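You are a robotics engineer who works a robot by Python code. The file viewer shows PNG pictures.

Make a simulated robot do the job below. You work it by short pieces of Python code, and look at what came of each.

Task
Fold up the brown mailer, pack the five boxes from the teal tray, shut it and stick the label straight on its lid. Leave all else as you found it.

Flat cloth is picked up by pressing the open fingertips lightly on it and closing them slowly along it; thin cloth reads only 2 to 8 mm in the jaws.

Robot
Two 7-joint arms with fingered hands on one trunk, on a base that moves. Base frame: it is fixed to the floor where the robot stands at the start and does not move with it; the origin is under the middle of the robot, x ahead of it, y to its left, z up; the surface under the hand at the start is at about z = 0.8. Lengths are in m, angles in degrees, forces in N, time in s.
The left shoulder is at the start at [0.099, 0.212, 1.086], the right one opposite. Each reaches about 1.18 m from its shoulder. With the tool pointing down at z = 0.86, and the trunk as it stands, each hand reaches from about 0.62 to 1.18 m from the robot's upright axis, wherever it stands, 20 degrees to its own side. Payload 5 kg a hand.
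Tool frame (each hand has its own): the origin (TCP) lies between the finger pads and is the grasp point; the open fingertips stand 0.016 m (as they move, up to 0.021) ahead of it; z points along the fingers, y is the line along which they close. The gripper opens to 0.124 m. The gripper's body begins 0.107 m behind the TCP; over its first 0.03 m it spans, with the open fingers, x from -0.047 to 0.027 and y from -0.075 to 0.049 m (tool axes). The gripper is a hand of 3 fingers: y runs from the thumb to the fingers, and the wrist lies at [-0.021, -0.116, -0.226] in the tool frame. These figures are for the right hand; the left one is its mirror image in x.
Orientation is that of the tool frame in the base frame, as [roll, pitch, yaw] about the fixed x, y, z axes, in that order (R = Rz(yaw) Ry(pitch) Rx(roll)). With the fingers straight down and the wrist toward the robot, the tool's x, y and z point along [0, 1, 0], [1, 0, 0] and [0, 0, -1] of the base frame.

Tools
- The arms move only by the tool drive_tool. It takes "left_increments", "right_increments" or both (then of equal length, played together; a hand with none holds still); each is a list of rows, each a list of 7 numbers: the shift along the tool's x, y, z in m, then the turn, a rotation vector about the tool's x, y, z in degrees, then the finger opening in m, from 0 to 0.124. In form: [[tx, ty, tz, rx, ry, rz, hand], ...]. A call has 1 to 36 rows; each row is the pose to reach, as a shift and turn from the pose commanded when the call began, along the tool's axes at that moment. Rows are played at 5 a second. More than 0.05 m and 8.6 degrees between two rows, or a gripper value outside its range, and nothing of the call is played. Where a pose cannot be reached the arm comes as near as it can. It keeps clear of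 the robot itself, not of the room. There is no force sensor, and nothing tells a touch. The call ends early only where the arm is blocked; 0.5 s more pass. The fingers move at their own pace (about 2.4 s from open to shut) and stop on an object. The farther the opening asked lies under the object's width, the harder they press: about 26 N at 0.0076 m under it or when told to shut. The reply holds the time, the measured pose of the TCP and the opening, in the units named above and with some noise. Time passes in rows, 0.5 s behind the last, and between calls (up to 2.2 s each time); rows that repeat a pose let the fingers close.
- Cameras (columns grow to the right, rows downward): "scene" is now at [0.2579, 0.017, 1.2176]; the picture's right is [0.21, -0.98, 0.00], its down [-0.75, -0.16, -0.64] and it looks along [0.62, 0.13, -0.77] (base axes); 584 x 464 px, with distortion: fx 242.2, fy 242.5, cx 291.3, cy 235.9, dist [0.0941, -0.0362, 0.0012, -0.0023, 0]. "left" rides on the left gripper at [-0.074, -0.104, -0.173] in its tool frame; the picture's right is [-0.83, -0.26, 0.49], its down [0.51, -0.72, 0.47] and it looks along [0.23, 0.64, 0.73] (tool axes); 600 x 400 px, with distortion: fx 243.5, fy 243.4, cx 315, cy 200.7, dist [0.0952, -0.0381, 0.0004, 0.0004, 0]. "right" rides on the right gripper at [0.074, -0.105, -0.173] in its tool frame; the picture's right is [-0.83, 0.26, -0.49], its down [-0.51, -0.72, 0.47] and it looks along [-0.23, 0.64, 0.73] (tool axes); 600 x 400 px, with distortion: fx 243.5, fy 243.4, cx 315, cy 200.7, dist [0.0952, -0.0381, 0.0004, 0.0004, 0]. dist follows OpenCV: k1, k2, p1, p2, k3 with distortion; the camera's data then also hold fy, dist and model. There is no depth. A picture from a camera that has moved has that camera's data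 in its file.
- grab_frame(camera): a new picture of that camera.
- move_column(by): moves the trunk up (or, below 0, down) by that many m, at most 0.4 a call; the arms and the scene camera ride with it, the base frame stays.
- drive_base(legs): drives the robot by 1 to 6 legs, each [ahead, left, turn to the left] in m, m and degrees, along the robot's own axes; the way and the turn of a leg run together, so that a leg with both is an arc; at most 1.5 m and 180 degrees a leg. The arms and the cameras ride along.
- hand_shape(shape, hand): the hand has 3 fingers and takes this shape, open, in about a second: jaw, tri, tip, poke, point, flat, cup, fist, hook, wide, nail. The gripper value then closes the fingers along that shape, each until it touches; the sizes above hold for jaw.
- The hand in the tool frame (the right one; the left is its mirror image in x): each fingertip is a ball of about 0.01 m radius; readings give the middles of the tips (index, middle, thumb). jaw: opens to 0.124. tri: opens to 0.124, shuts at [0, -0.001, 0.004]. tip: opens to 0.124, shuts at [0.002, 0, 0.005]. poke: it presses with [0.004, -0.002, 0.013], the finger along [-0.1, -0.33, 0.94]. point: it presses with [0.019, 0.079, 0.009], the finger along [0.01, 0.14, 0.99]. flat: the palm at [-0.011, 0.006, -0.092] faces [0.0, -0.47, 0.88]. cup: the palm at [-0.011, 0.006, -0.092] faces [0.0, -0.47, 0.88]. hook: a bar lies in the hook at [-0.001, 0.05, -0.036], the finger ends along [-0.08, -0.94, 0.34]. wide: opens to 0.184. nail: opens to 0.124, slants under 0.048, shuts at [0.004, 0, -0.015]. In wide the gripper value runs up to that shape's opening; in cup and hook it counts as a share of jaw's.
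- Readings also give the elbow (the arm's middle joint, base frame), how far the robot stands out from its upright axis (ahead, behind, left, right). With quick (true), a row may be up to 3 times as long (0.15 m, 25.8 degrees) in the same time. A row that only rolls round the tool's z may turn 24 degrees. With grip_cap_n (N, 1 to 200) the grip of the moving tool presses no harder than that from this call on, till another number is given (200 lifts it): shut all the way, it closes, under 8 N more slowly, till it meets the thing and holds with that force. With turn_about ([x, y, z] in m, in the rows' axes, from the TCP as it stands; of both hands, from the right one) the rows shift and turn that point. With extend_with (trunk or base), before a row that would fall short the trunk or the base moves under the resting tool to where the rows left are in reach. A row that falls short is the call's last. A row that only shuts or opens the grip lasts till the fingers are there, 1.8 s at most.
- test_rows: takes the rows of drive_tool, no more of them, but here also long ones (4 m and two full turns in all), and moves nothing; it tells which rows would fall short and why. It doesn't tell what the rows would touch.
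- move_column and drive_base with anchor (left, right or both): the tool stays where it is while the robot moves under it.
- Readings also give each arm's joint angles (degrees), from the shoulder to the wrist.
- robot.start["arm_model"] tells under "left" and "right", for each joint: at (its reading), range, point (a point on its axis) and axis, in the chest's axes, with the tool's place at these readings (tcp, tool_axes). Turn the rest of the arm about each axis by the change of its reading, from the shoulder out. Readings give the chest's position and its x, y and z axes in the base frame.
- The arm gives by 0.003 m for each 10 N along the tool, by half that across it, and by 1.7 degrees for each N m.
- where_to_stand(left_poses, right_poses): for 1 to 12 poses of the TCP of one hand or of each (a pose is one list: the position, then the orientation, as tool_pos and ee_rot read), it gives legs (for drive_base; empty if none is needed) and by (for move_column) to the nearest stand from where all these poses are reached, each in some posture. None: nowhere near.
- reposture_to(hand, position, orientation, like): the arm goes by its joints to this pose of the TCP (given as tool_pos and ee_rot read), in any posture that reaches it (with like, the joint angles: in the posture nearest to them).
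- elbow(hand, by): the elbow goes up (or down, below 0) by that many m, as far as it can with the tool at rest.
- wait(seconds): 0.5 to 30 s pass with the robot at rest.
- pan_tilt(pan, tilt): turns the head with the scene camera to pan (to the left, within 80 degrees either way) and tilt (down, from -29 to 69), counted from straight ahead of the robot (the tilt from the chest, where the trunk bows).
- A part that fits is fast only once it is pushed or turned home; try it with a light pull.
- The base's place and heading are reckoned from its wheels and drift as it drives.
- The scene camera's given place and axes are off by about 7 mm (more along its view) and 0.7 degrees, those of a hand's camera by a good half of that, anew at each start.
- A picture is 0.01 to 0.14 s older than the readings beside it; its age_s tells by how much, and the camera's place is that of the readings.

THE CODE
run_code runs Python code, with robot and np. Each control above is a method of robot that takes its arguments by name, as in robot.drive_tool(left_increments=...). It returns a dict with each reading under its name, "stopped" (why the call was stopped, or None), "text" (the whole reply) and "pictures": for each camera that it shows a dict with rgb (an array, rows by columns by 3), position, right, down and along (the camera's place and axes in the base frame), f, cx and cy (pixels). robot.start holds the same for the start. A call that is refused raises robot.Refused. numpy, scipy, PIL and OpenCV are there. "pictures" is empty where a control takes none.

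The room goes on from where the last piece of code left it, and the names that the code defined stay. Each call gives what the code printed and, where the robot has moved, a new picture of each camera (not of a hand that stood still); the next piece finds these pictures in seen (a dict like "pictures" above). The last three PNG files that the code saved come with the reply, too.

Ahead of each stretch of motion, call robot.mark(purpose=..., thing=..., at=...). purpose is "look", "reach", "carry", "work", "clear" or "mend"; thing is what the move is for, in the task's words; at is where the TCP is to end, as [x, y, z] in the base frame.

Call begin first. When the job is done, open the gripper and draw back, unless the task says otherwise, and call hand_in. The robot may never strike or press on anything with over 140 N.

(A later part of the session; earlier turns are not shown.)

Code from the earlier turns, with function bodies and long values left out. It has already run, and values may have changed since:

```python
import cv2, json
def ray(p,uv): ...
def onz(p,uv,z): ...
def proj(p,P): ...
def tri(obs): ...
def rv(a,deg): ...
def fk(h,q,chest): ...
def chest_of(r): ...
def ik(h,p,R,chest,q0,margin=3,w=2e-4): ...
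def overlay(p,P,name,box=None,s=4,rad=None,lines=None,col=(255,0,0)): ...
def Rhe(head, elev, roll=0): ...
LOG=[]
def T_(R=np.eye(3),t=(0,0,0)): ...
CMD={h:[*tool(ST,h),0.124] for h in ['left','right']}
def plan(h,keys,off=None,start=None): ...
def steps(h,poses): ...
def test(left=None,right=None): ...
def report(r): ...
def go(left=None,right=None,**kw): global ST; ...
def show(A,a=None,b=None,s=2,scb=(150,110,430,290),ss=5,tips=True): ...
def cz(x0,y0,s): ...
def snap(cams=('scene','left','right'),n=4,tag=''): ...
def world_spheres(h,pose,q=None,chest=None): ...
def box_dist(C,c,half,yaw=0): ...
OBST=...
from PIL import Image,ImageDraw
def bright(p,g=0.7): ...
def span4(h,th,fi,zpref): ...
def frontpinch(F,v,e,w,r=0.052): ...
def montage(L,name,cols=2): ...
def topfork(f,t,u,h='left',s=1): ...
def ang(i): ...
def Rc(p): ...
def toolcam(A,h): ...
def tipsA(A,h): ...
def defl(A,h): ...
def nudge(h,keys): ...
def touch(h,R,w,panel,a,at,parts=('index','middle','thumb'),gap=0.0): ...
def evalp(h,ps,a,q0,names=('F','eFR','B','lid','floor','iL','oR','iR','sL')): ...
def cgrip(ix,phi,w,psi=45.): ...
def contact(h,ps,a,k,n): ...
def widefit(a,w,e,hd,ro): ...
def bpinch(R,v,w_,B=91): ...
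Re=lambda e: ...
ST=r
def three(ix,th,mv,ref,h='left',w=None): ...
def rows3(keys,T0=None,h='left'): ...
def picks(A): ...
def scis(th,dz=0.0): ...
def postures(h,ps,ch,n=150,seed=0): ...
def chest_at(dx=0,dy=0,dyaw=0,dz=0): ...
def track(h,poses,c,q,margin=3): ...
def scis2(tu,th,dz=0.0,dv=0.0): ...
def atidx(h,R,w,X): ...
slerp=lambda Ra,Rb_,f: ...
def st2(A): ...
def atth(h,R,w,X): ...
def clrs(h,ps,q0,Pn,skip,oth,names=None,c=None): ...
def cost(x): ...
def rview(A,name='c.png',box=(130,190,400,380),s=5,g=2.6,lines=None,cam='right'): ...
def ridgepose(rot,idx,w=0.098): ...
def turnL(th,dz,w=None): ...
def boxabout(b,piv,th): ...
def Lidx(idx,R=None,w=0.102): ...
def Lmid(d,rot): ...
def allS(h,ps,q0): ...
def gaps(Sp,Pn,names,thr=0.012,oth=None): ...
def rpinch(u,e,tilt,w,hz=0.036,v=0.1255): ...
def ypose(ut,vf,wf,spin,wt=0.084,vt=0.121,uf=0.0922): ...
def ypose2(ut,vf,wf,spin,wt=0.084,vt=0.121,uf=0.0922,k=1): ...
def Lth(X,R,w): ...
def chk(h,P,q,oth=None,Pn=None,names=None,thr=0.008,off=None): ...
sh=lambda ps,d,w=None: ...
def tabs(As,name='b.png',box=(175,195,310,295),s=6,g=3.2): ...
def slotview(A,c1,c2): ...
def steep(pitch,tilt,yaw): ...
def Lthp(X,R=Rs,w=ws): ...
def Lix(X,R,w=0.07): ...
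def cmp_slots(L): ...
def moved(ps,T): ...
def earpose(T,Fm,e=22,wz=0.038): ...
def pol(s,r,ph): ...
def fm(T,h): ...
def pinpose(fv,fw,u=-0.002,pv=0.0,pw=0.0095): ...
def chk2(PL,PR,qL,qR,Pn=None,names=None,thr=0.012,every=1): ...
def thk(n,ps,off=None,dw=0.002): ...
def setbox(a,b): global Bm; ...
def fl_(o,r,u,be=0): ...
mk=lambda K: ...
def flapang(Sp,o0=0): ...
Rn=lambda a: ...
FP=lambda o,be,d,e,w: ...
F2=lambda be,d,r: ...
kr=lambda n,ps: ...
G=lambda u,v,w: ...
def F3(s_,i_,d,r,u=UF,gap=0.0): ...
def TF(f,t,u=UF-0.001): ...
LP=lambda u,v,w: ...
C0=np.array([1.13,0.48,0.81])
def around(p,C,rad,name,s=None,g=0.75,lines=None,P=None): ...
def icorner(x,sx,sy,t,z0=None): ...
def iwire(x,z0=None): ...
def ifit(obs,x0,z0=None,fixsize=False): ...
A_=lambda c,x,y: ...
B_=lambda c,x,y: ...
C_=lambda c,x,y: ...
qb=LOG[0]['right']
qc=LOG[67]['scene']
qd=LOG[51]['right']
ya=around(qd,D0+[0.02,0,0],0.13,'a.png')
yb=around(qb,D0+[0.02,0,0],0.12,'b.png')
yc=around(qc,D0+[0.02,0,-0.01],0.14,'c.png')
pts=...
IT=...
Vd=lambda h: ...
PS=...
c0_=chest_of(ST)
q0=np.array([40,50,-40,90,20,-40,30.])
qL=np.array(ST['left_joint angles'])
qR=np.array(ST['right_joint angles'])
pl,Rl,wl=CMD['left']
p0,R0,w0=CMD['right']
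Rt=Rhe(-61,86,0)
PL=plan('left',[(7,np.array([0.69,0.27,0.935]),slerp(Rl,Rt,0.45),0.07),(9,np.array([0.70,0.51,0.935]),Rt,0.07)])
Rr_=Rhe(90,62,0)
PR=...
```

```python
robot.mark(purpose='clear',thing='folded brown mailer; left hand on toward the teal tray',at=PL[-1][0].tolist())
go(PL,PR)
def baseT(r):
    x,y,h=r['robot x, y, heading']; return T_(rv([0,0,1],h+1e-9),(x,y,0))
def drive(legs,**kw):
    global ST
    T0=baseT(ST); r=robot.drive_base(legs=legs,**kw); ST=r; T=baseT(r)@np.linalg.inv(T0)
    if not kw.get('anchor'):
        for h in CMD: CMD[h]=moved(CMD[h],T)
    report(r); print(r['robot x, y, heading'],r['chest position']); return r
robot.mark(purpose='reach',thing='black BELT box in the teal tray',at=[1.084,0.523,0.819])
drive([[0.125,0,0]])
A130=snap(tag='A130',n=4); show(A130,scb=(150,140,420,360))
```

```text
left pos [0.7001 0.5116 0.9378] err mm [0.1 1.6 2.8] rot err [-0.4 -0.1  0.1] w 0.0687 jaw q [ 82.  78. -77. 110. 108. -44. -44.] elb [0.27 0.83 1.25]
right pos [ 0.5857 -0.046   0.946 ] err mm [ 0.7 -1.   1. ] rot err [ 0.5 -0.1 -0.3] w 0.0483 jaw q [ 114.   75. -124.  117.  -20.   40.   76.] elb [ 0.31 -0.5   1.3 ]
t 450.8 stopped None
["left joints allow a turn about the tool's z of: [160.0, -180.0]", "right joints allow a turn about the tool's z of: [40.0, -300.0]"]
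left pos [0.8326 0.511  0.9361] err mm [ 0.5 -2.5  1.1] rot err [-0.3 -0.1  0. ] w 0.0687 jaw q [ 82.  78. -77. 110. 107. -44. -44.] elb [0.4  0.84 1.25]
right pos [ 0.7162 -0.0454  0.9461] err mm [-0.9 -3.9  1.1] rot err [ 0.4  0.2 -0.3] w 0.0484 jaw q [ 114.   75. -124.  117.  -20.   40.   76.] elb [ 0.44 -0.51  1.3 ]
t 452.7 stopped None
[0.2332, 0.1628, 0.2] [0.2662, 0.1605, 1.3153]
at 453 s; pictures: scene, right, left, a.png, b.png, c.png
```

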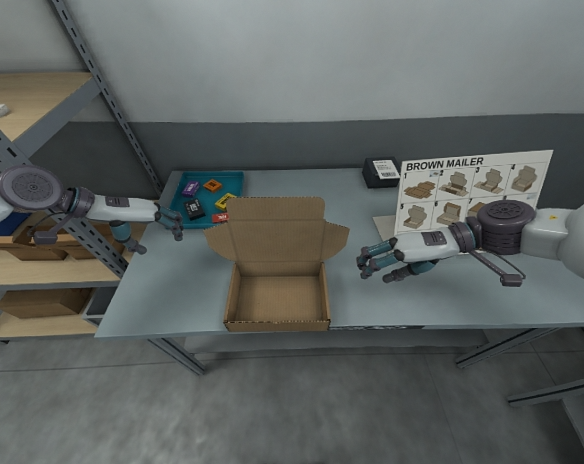

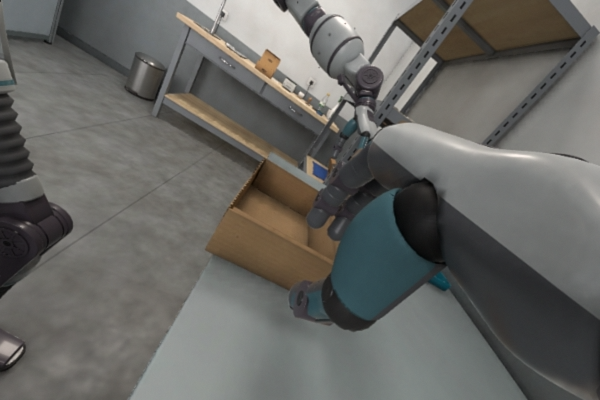

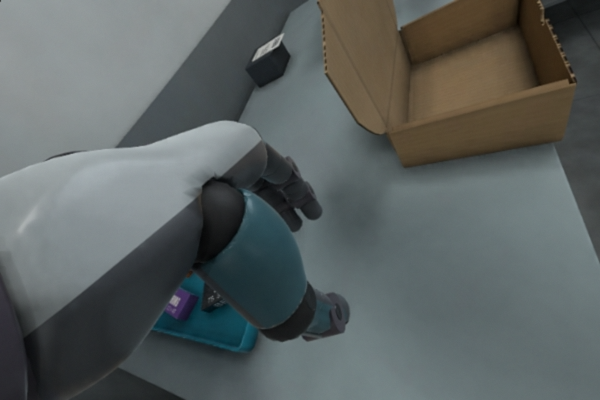

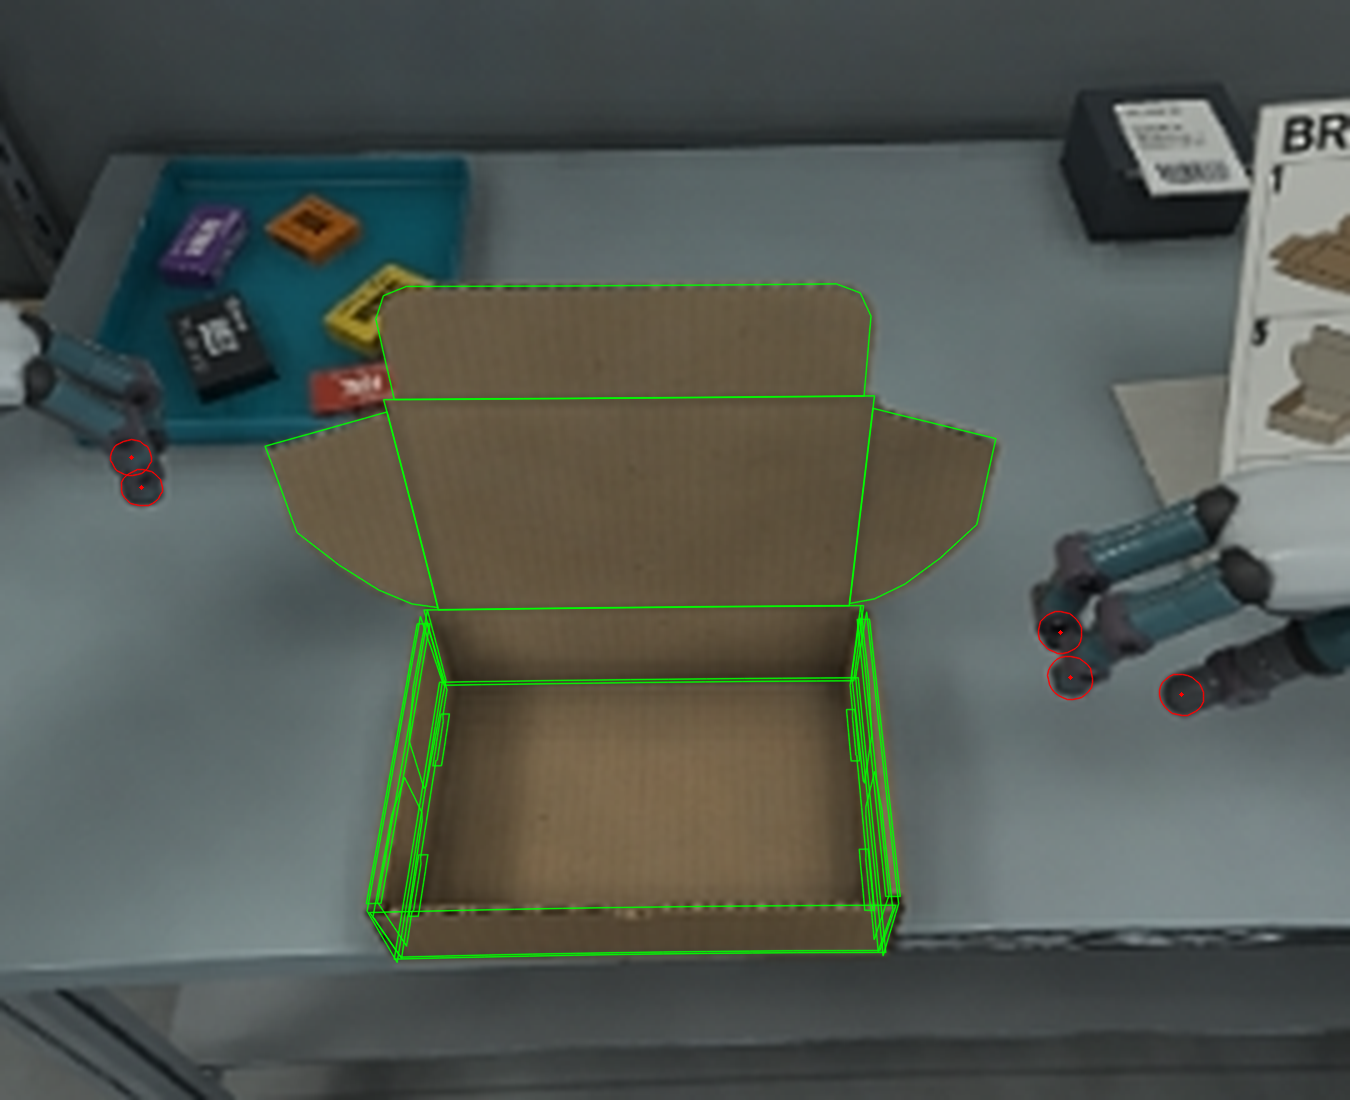

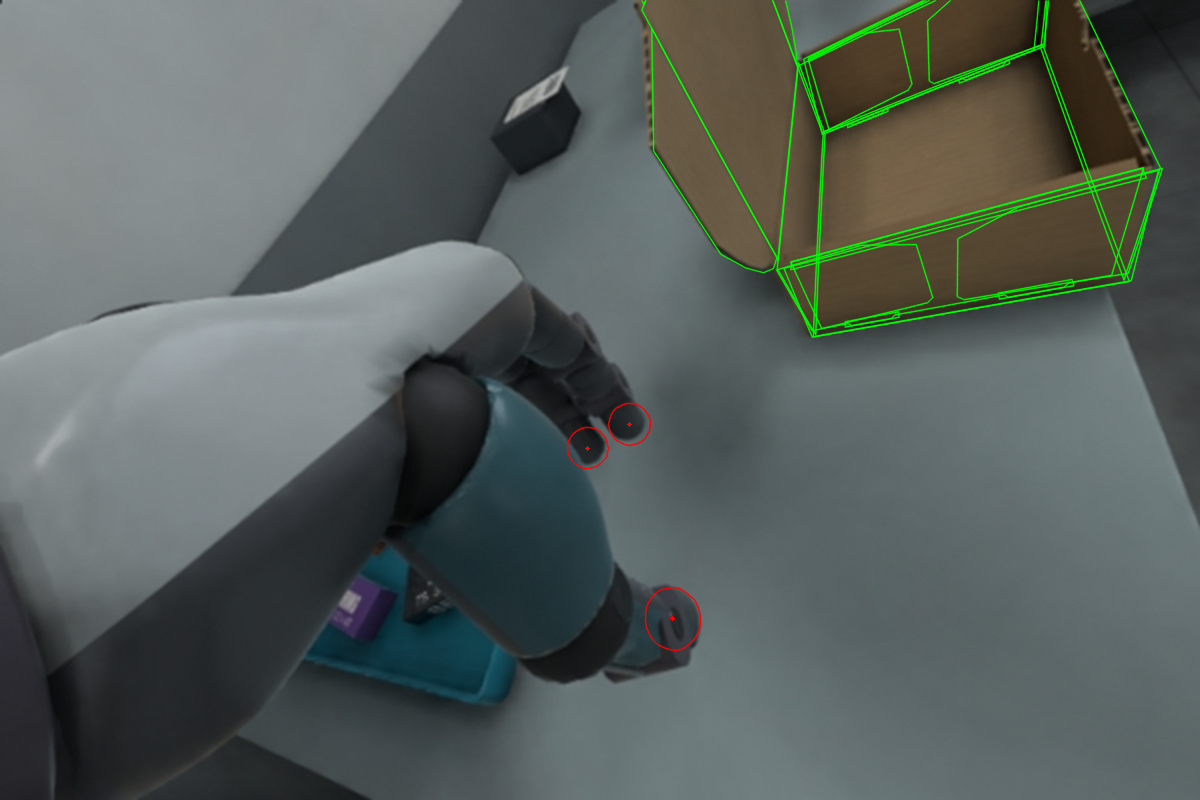

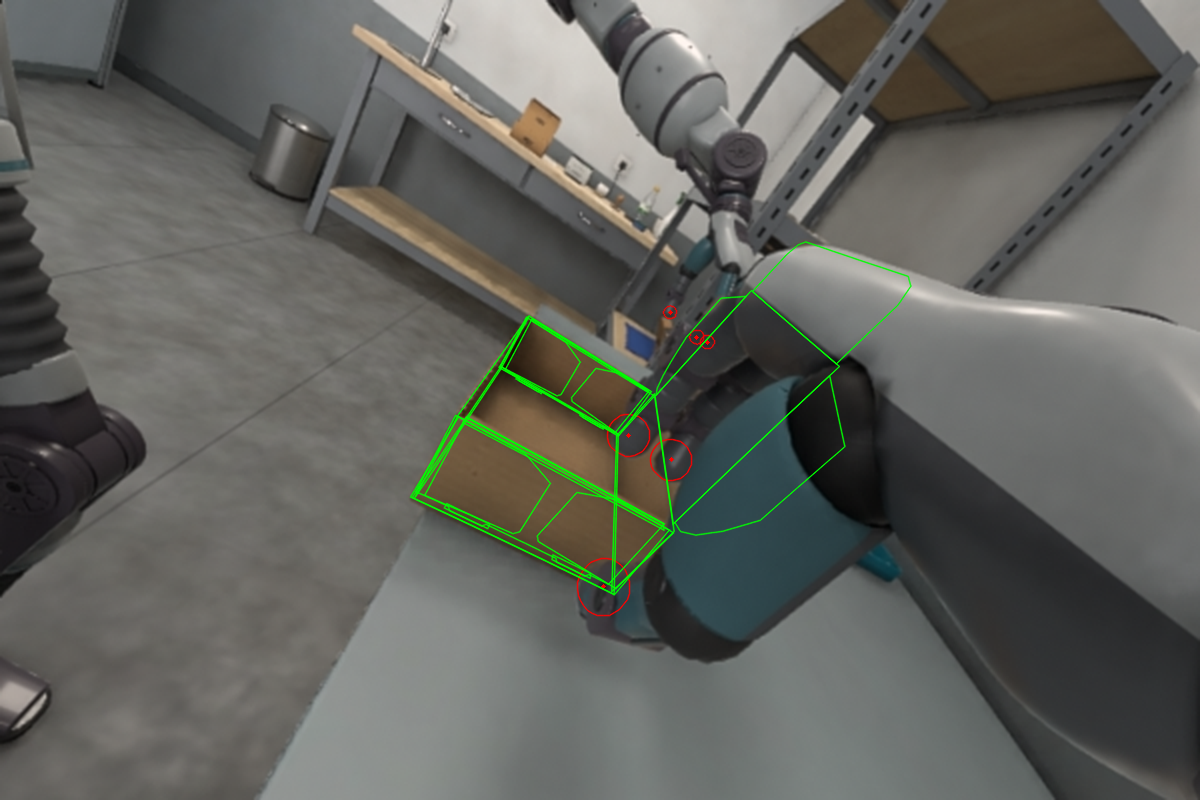

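```python
offL=np.array([0.001,0.0005,0.002]); offR=np.array([0.001,0.001,0.0015])
for h,o in (('left',offL),('right',offR)):
    p,R=toolcam(A130,h); print(h,((p-CMD[h][0])*1e3).round(1)); CMD[h][0]=p-o
ch=chest_of(ST); qL=np.array(ST['left_joint angles']); qR=np.array(ST['right_joint angles'])
OBST['tray']=lambda C:np.minimum.reduce([box_dist(C,(0.995,0.478,0.816),(0.002,0.124,0.016),0),box_dist(C,(1.283,0.478,0.816),(0.002,0.124,0.016),0),box_dist(C,(1.139,0.600,0.816),(0.146,0.002,0.016),0),box_dist(C,(1.139,0.356,0.816),(0.146,0.002,0.016),0)])
PL=plan('left',[(12,np.array([1.080,0.525,0.895]),Vd(-61),0.072)])
q=chk('left',PL[2::3],qL,thr=0.03,names=['lid','dL','tuck']); test(PL,None)
robot.mark(purpose='reach',thing='black BELT box in the teal tray',at=[1.084,0.523,0.819])
go(left=PL)
A131=snap(('scene','left'),tag='A131',n=4)
Li=sum([iwire(x) for x in IT.values()],[])
overlay(bright(A131['left'],0.6),None,'a.png',(200,0,600,400),3,lines=Li); overlay(bright(A131['left'],0.6),None,'b.png',(200,0,600,400),3); zs_=around(A130['scene'],C0,0.19,'c.png',lines=Li)
```

```text
left [-0.2 -2.5  2.4]
right [ 0.2 -6.3  0.5]
[ 83.  73. -77. 102. 107. -47. -45.] 0.0 [[0.181, 0.277, 0.124], [0.202, 0.288, 0.124], [0.145, 0.36, 0.12]] {}
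[ 85.  64. -77.  90. 108. -51. -48.] 0.0 [[0.255, 0.281, 0.111], [0.276, 0.293, 0.111], [0.218, 0.364, 0.109]] {}
[ 87.  55. -76.  75. 109. -56. -54.] 0.0 [[0.329, 0.285, 0.098], [0.35, 0.297, 0.098], [0.292, 0.369, 0.098]] {'fo-rack': 16}
[ 89.  48. -76.  62. 110. -59. -58.] 0.0 [[0.38, 0.288, 0.09], [0.401, 0.299, 0.089], [0.343, 0.372, 0.09]] {'fo-rack': 18}
left 12 rows, max step [0.026 0.414]
every row is in reach
left fingertips at the last pose, as now bent (base frame): [[1.095, 0.483, 0.891], [1.116, 0.495, 0.891], [1.059, 0.565, 0.892]]
left pos [1.0274 0.5207 0.9015] err mm [-52.6  -4.3   6.5] rot err [-1.4 -0.2 -0.4] w 0.0708 jaw q [ 86.  55. -75.  75. 109. -56. -54.] elb [0.57 0.75 1.19]
right pos [ 0.7162 -0.0456  0.9457] err mm [-0.1  3.2  1.7] rot err [ 0.4  0.3 -0.2] w 0.0484 jaw q [ 114.   75. -124.  117.  -20.   40.   76.] elb [ 0.44 -0.51  1.3 ]
t 455.2 stopped stopped in row 11 (left hand): the arm was blocked; the commanded pose is now the measured one
["left joints allow a turn about the tool's z of: [120.0, -210.0]", 'stopped in row 11 (left hand): the arm was blocked; the commanded pose is now the measured one']
c.png (162, 164, 252, 236) 15
at 455 s; pictures: scene, left, a.png, b.png, c.png
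```

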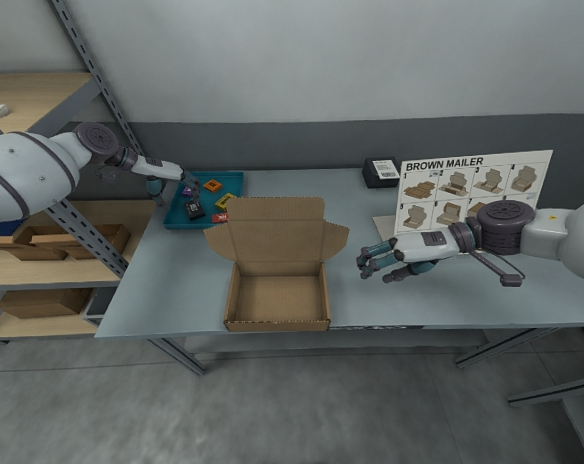

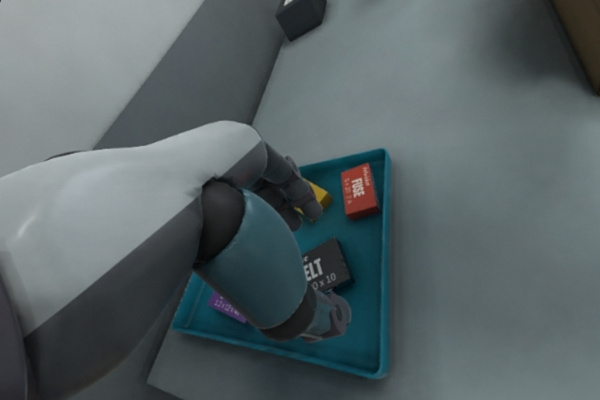

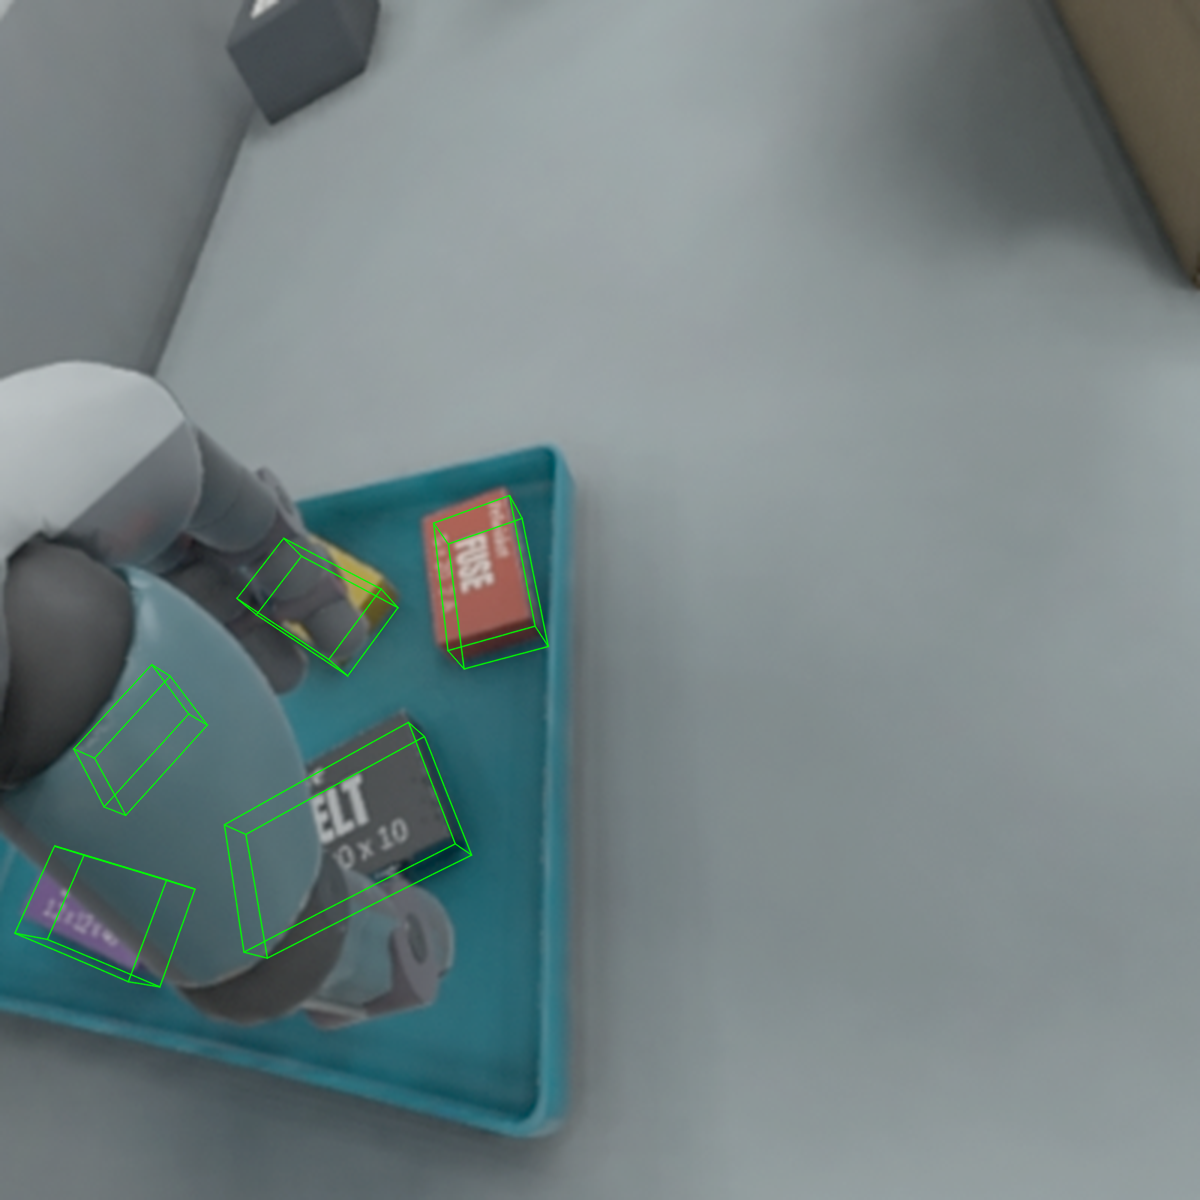

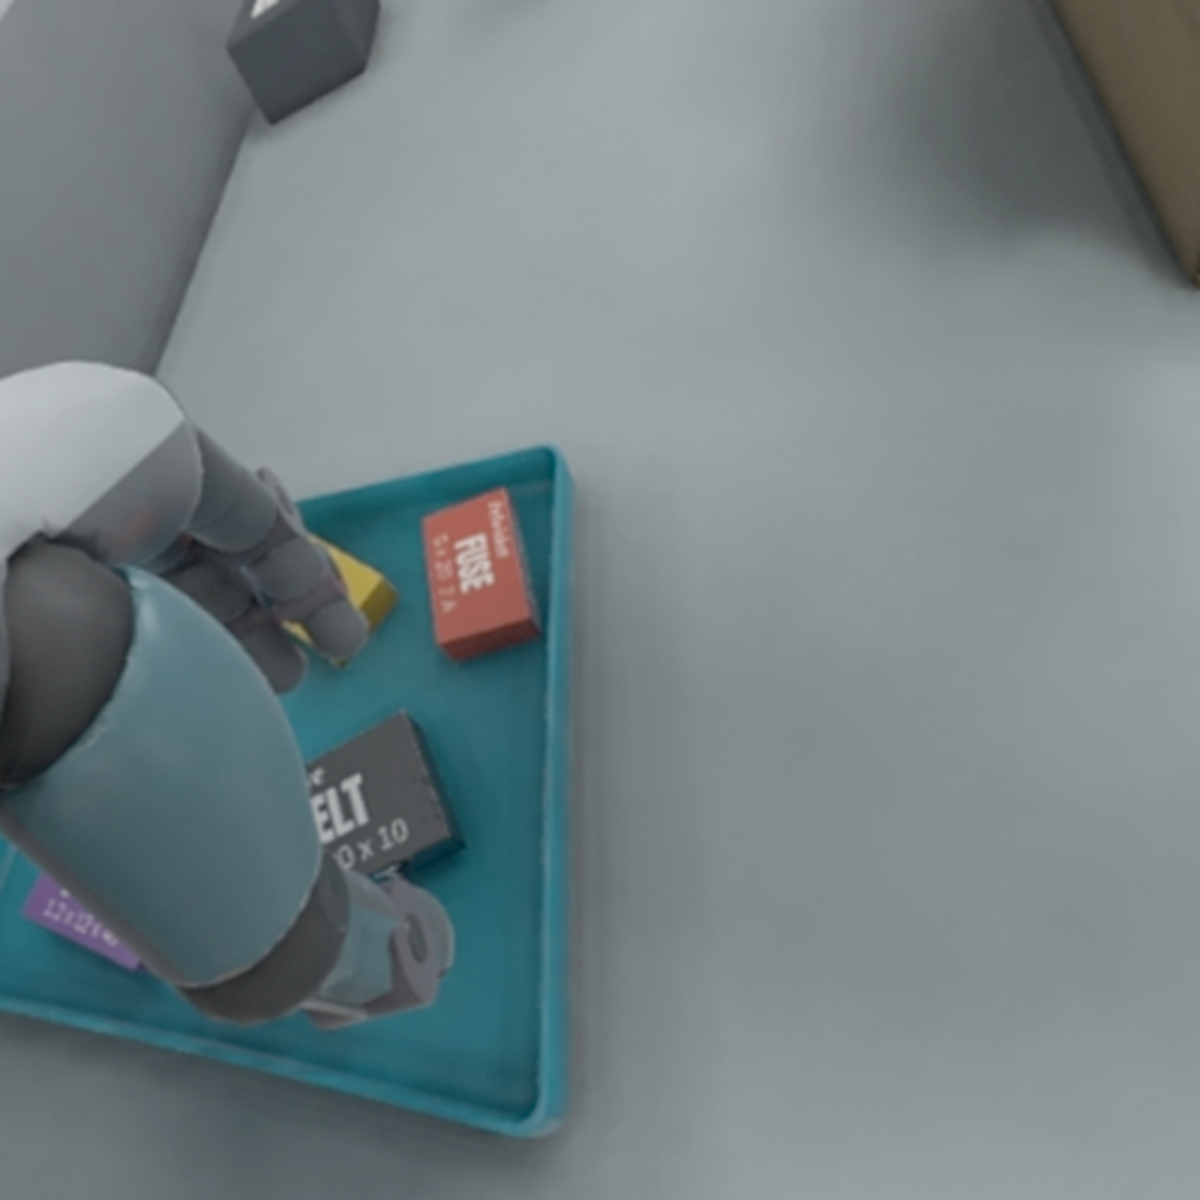

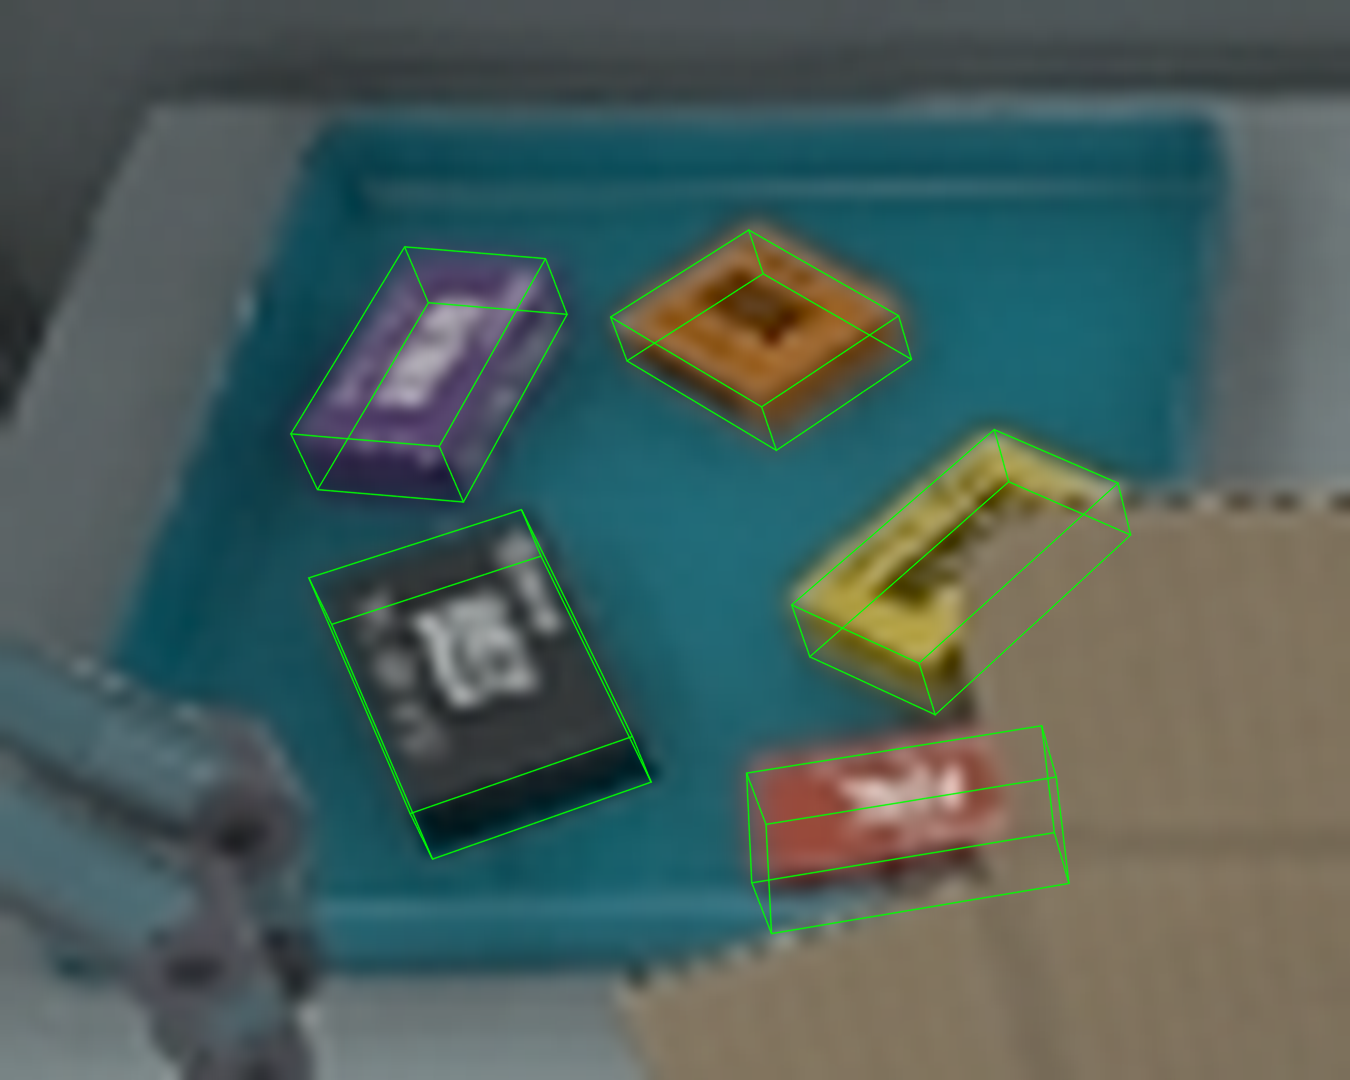

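```python
p,R=toolcam(A131,'left'); CMD['left']=[p-offL,R,0.072]; print(p,ST['left_joint angles'],ST['left_elbow'])
qL=np.array(ST['left_joint angles']); ch=chest_of(ST); J=fk('left',qL,ch)[2]; print(J.round(3))
post=[np.array([[0.88,0.76,z] for z in (0.0,1.8)])]
Sp=world_spheres('left',[p,R,0.072],qL,ch)
overlay(bright(A131['scene'],0.7),None,'a.png',(0,60,260,330),5,lines=post)
overlay(bright(LOG[0]['scene'],0.7),None,'b.png',(0,0,300,330),4,lines=post)
A132=snap(('right',),n=3); overlay(bright(A132['right'],0.7),None,'c.png',(270,0,570,220),5,lines=post)
```

```text
[1.0267 0.5216 0.9031] [86.4, 55.1, -75.3, 74.6, 109.3, -56.1, -54.2] [0.5705, 0.7469, 1.1941]
[[0.285 0.288 1.309]
 [0.285 0.372 1.309]
 [0.361 0.49  1.276]
 [0.566 0.744 1.196]
 [0.709 0.733 1.168]
 [0.99  0.638 1.125]
 [1.006 0.608 1.081]]
at 455 s; pictures: a.png, b.png, c.png
```

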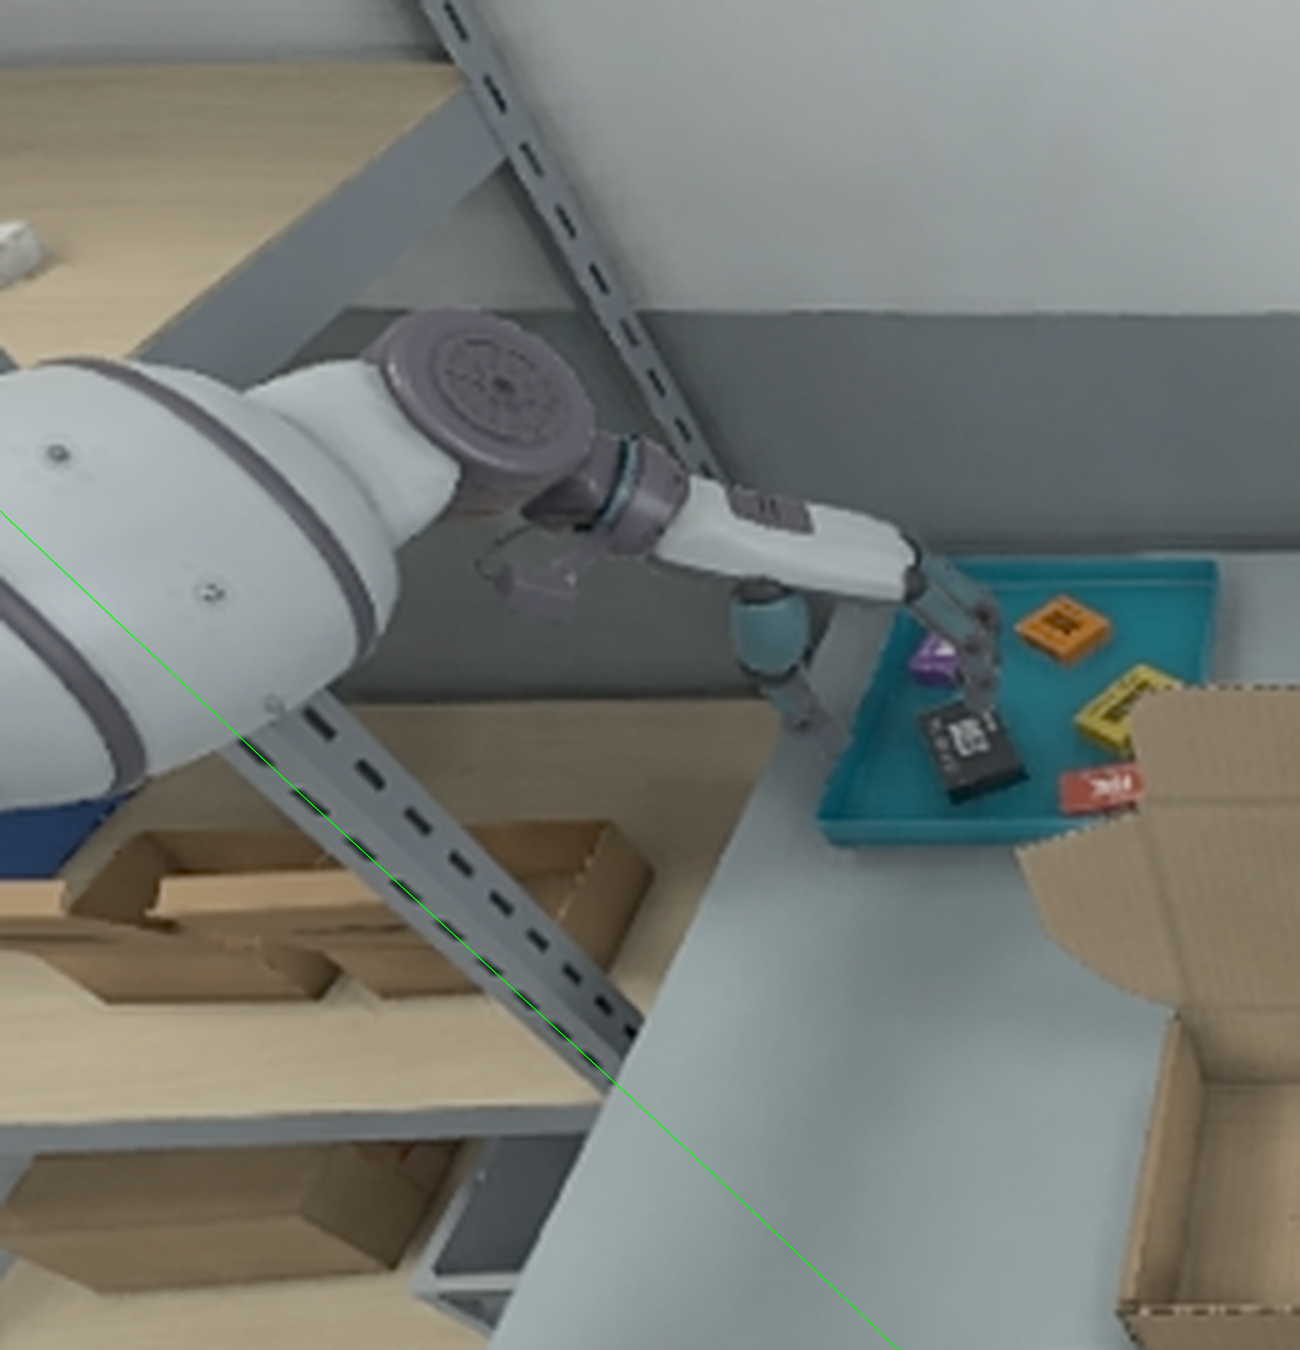

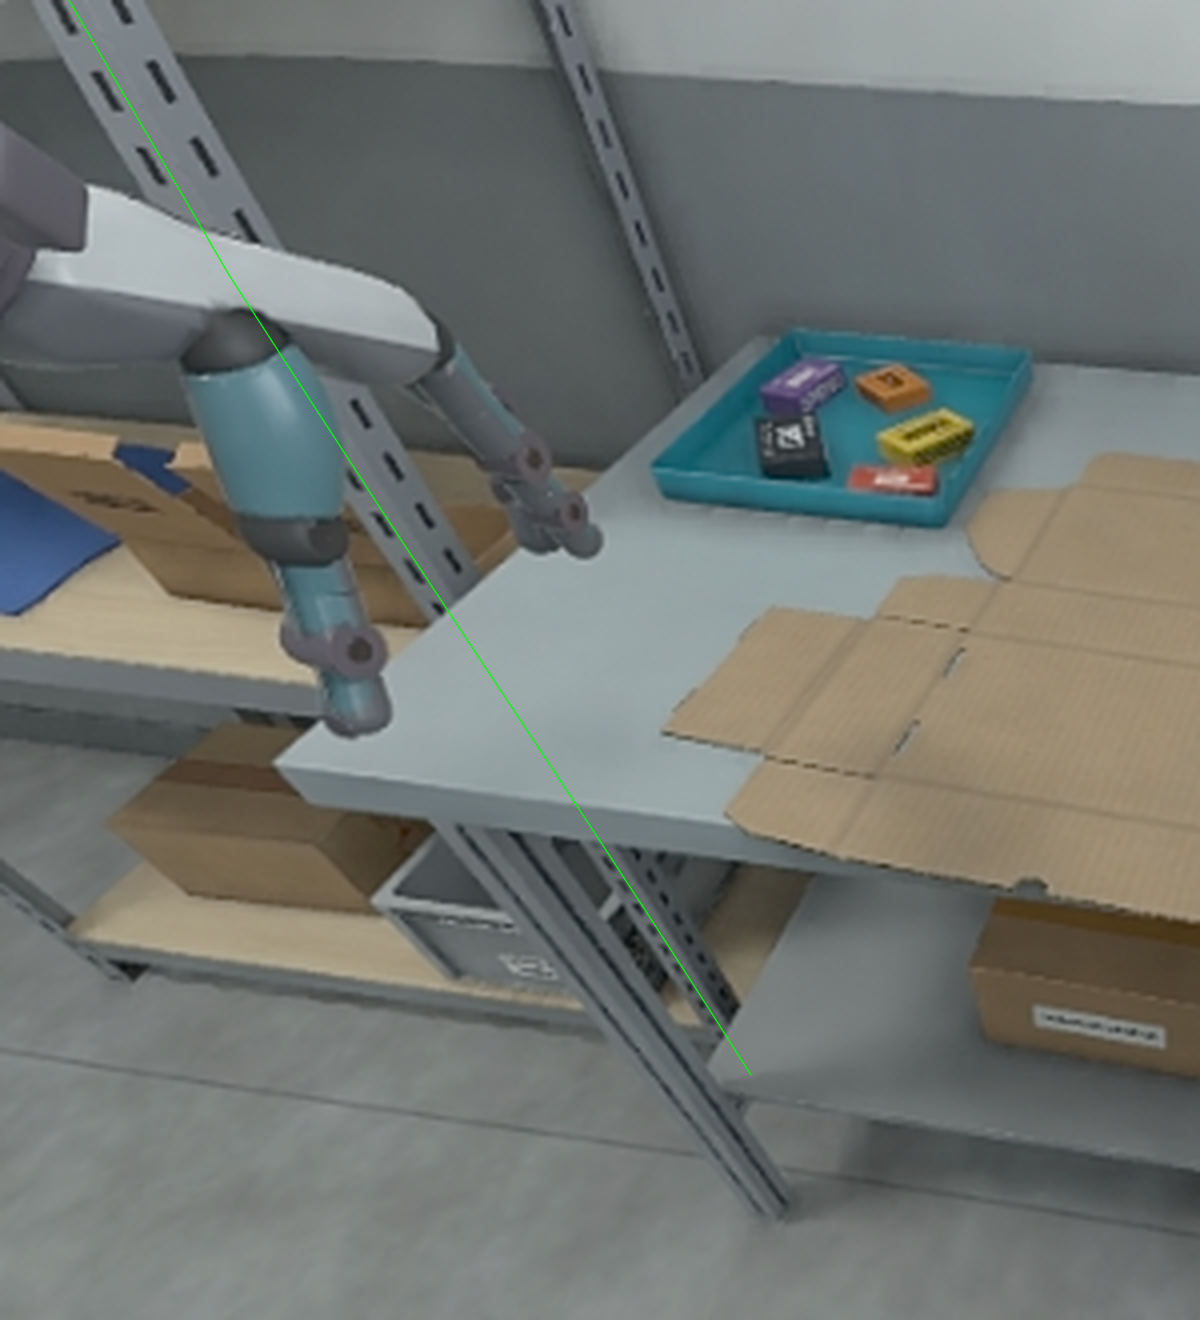

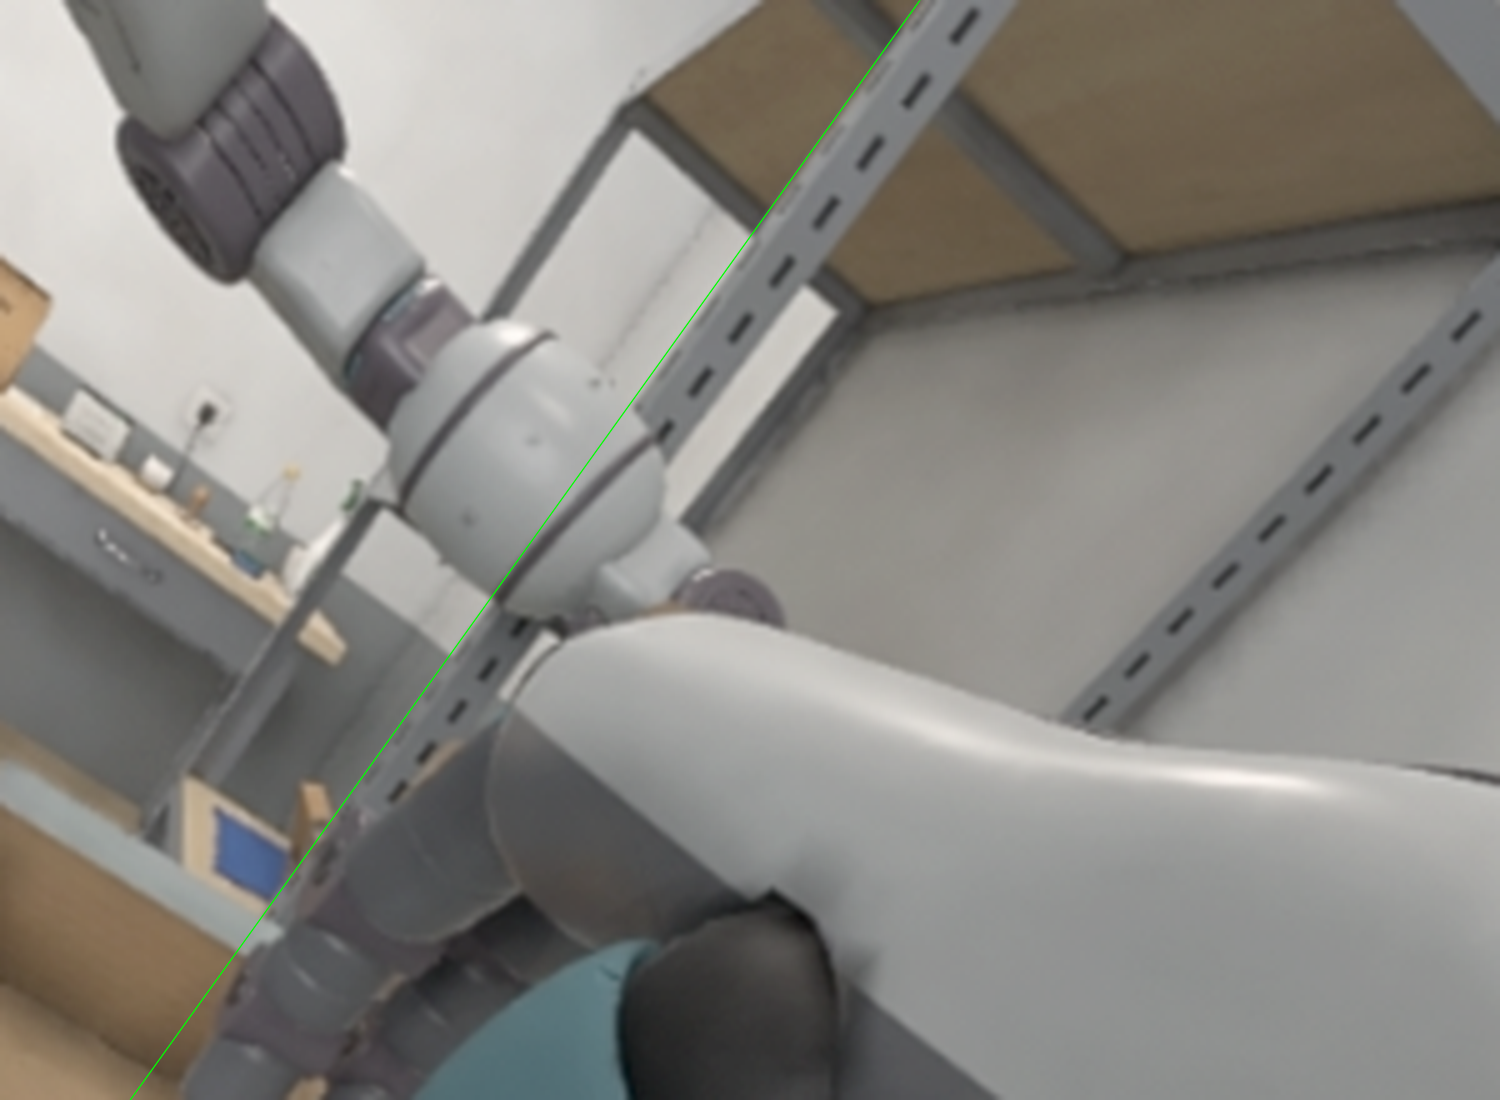

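```python
def vtri(obs):
    A=[];b_=[]
    for p,uv in obs:
        o,v=ray(p,uv); n=np.array([-v[1],v[0]]); n/=np.linalg.norm(n); A.append(n); b_.append(n@o[:2])
    A=np.array(A); x=np.linalg.lstsq(A,np.array(b_),rcond=None)[0]; return x.round(3),((A@x-b_)*1e3).round(1)
e1=cz(0,60,5); e2=cz(0,0,4); e3=cz(270,0,5); S1=A131['scene']; S0=LOG[0]['scene']; R3=A132['right']
print('corner',vtri([(S1,e1(275,725)),(S1,e1(625,1055)),(S0,e2(85,0)),(S0,e2(458,600)),(R3,e3(938,0)),(R3,e3(642,415))]))
print('far edge',vtri([(S1,e1(328,692)),(S1,e1(645,1018)),(S0,e2(135,0)),(S0,e2(480,582)),(R3,e3(1020,0)),(R3,e3(668,470))]))
print('left edge',vtri([(S1,e1(222,750)),(S1,e1(608,1085)),(S0,e2(35,0)),(S0,e2(442,615))]))
im=overlay(bright(S1,0.7),None,None,(0,60,260,330),5); 
def circ(im,p,V,box,s):
    for c in V:
        X=c[:3]; d=X-np.array(p['position']); d/=np.linalg.norm(d); a=np.cross(d,[0.3,0.2,1]); a/=np.linalg.norm(a); b_=np.cross(d,a); t=np.linspace(0,2*np.pi,40)
        uv=(proj(p,X+c[3]*(np.outer(np.cos(t),a)+np.outer(np.sin(t),b_)))-np.array(box[:2])+.5)*s-.5
        if abs(uv).max()<1e4: cv2.polylines(im,[np.round(uv).astype(np.int32)],True,(255,0,0),1,cv2.LINE_AA)
im=im.copy(); circ(im,S1,np.r_[Sp['fore'][::2],Sp['wrist']],(0,60),5); Image.fromarray(im).save('a.png')
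im=overlay(bright(R3,0.7),None,None,(270,0,570,220),5).copy(); circ(im,R3,np.r_[Sp['fore'][::2],Sp['wrist']],(270,0),5); Image.fromarray(im).save('b.png')
```

```text
corner (array([0.889, 0.751]), array([ 1.7,  3.6, -3.5, -1.5, -1.4,  1.1]))
far edge (array([0.934, 0.767]), array([ 3.8,  3.4, -3.6, -3.3, -0.1, -0.2]))
left edge (array([0.905, 0.804]), array([-1.9,  3.4, -5.2,  3.7]))
at 455 s; pictures: a.png, b.png
```

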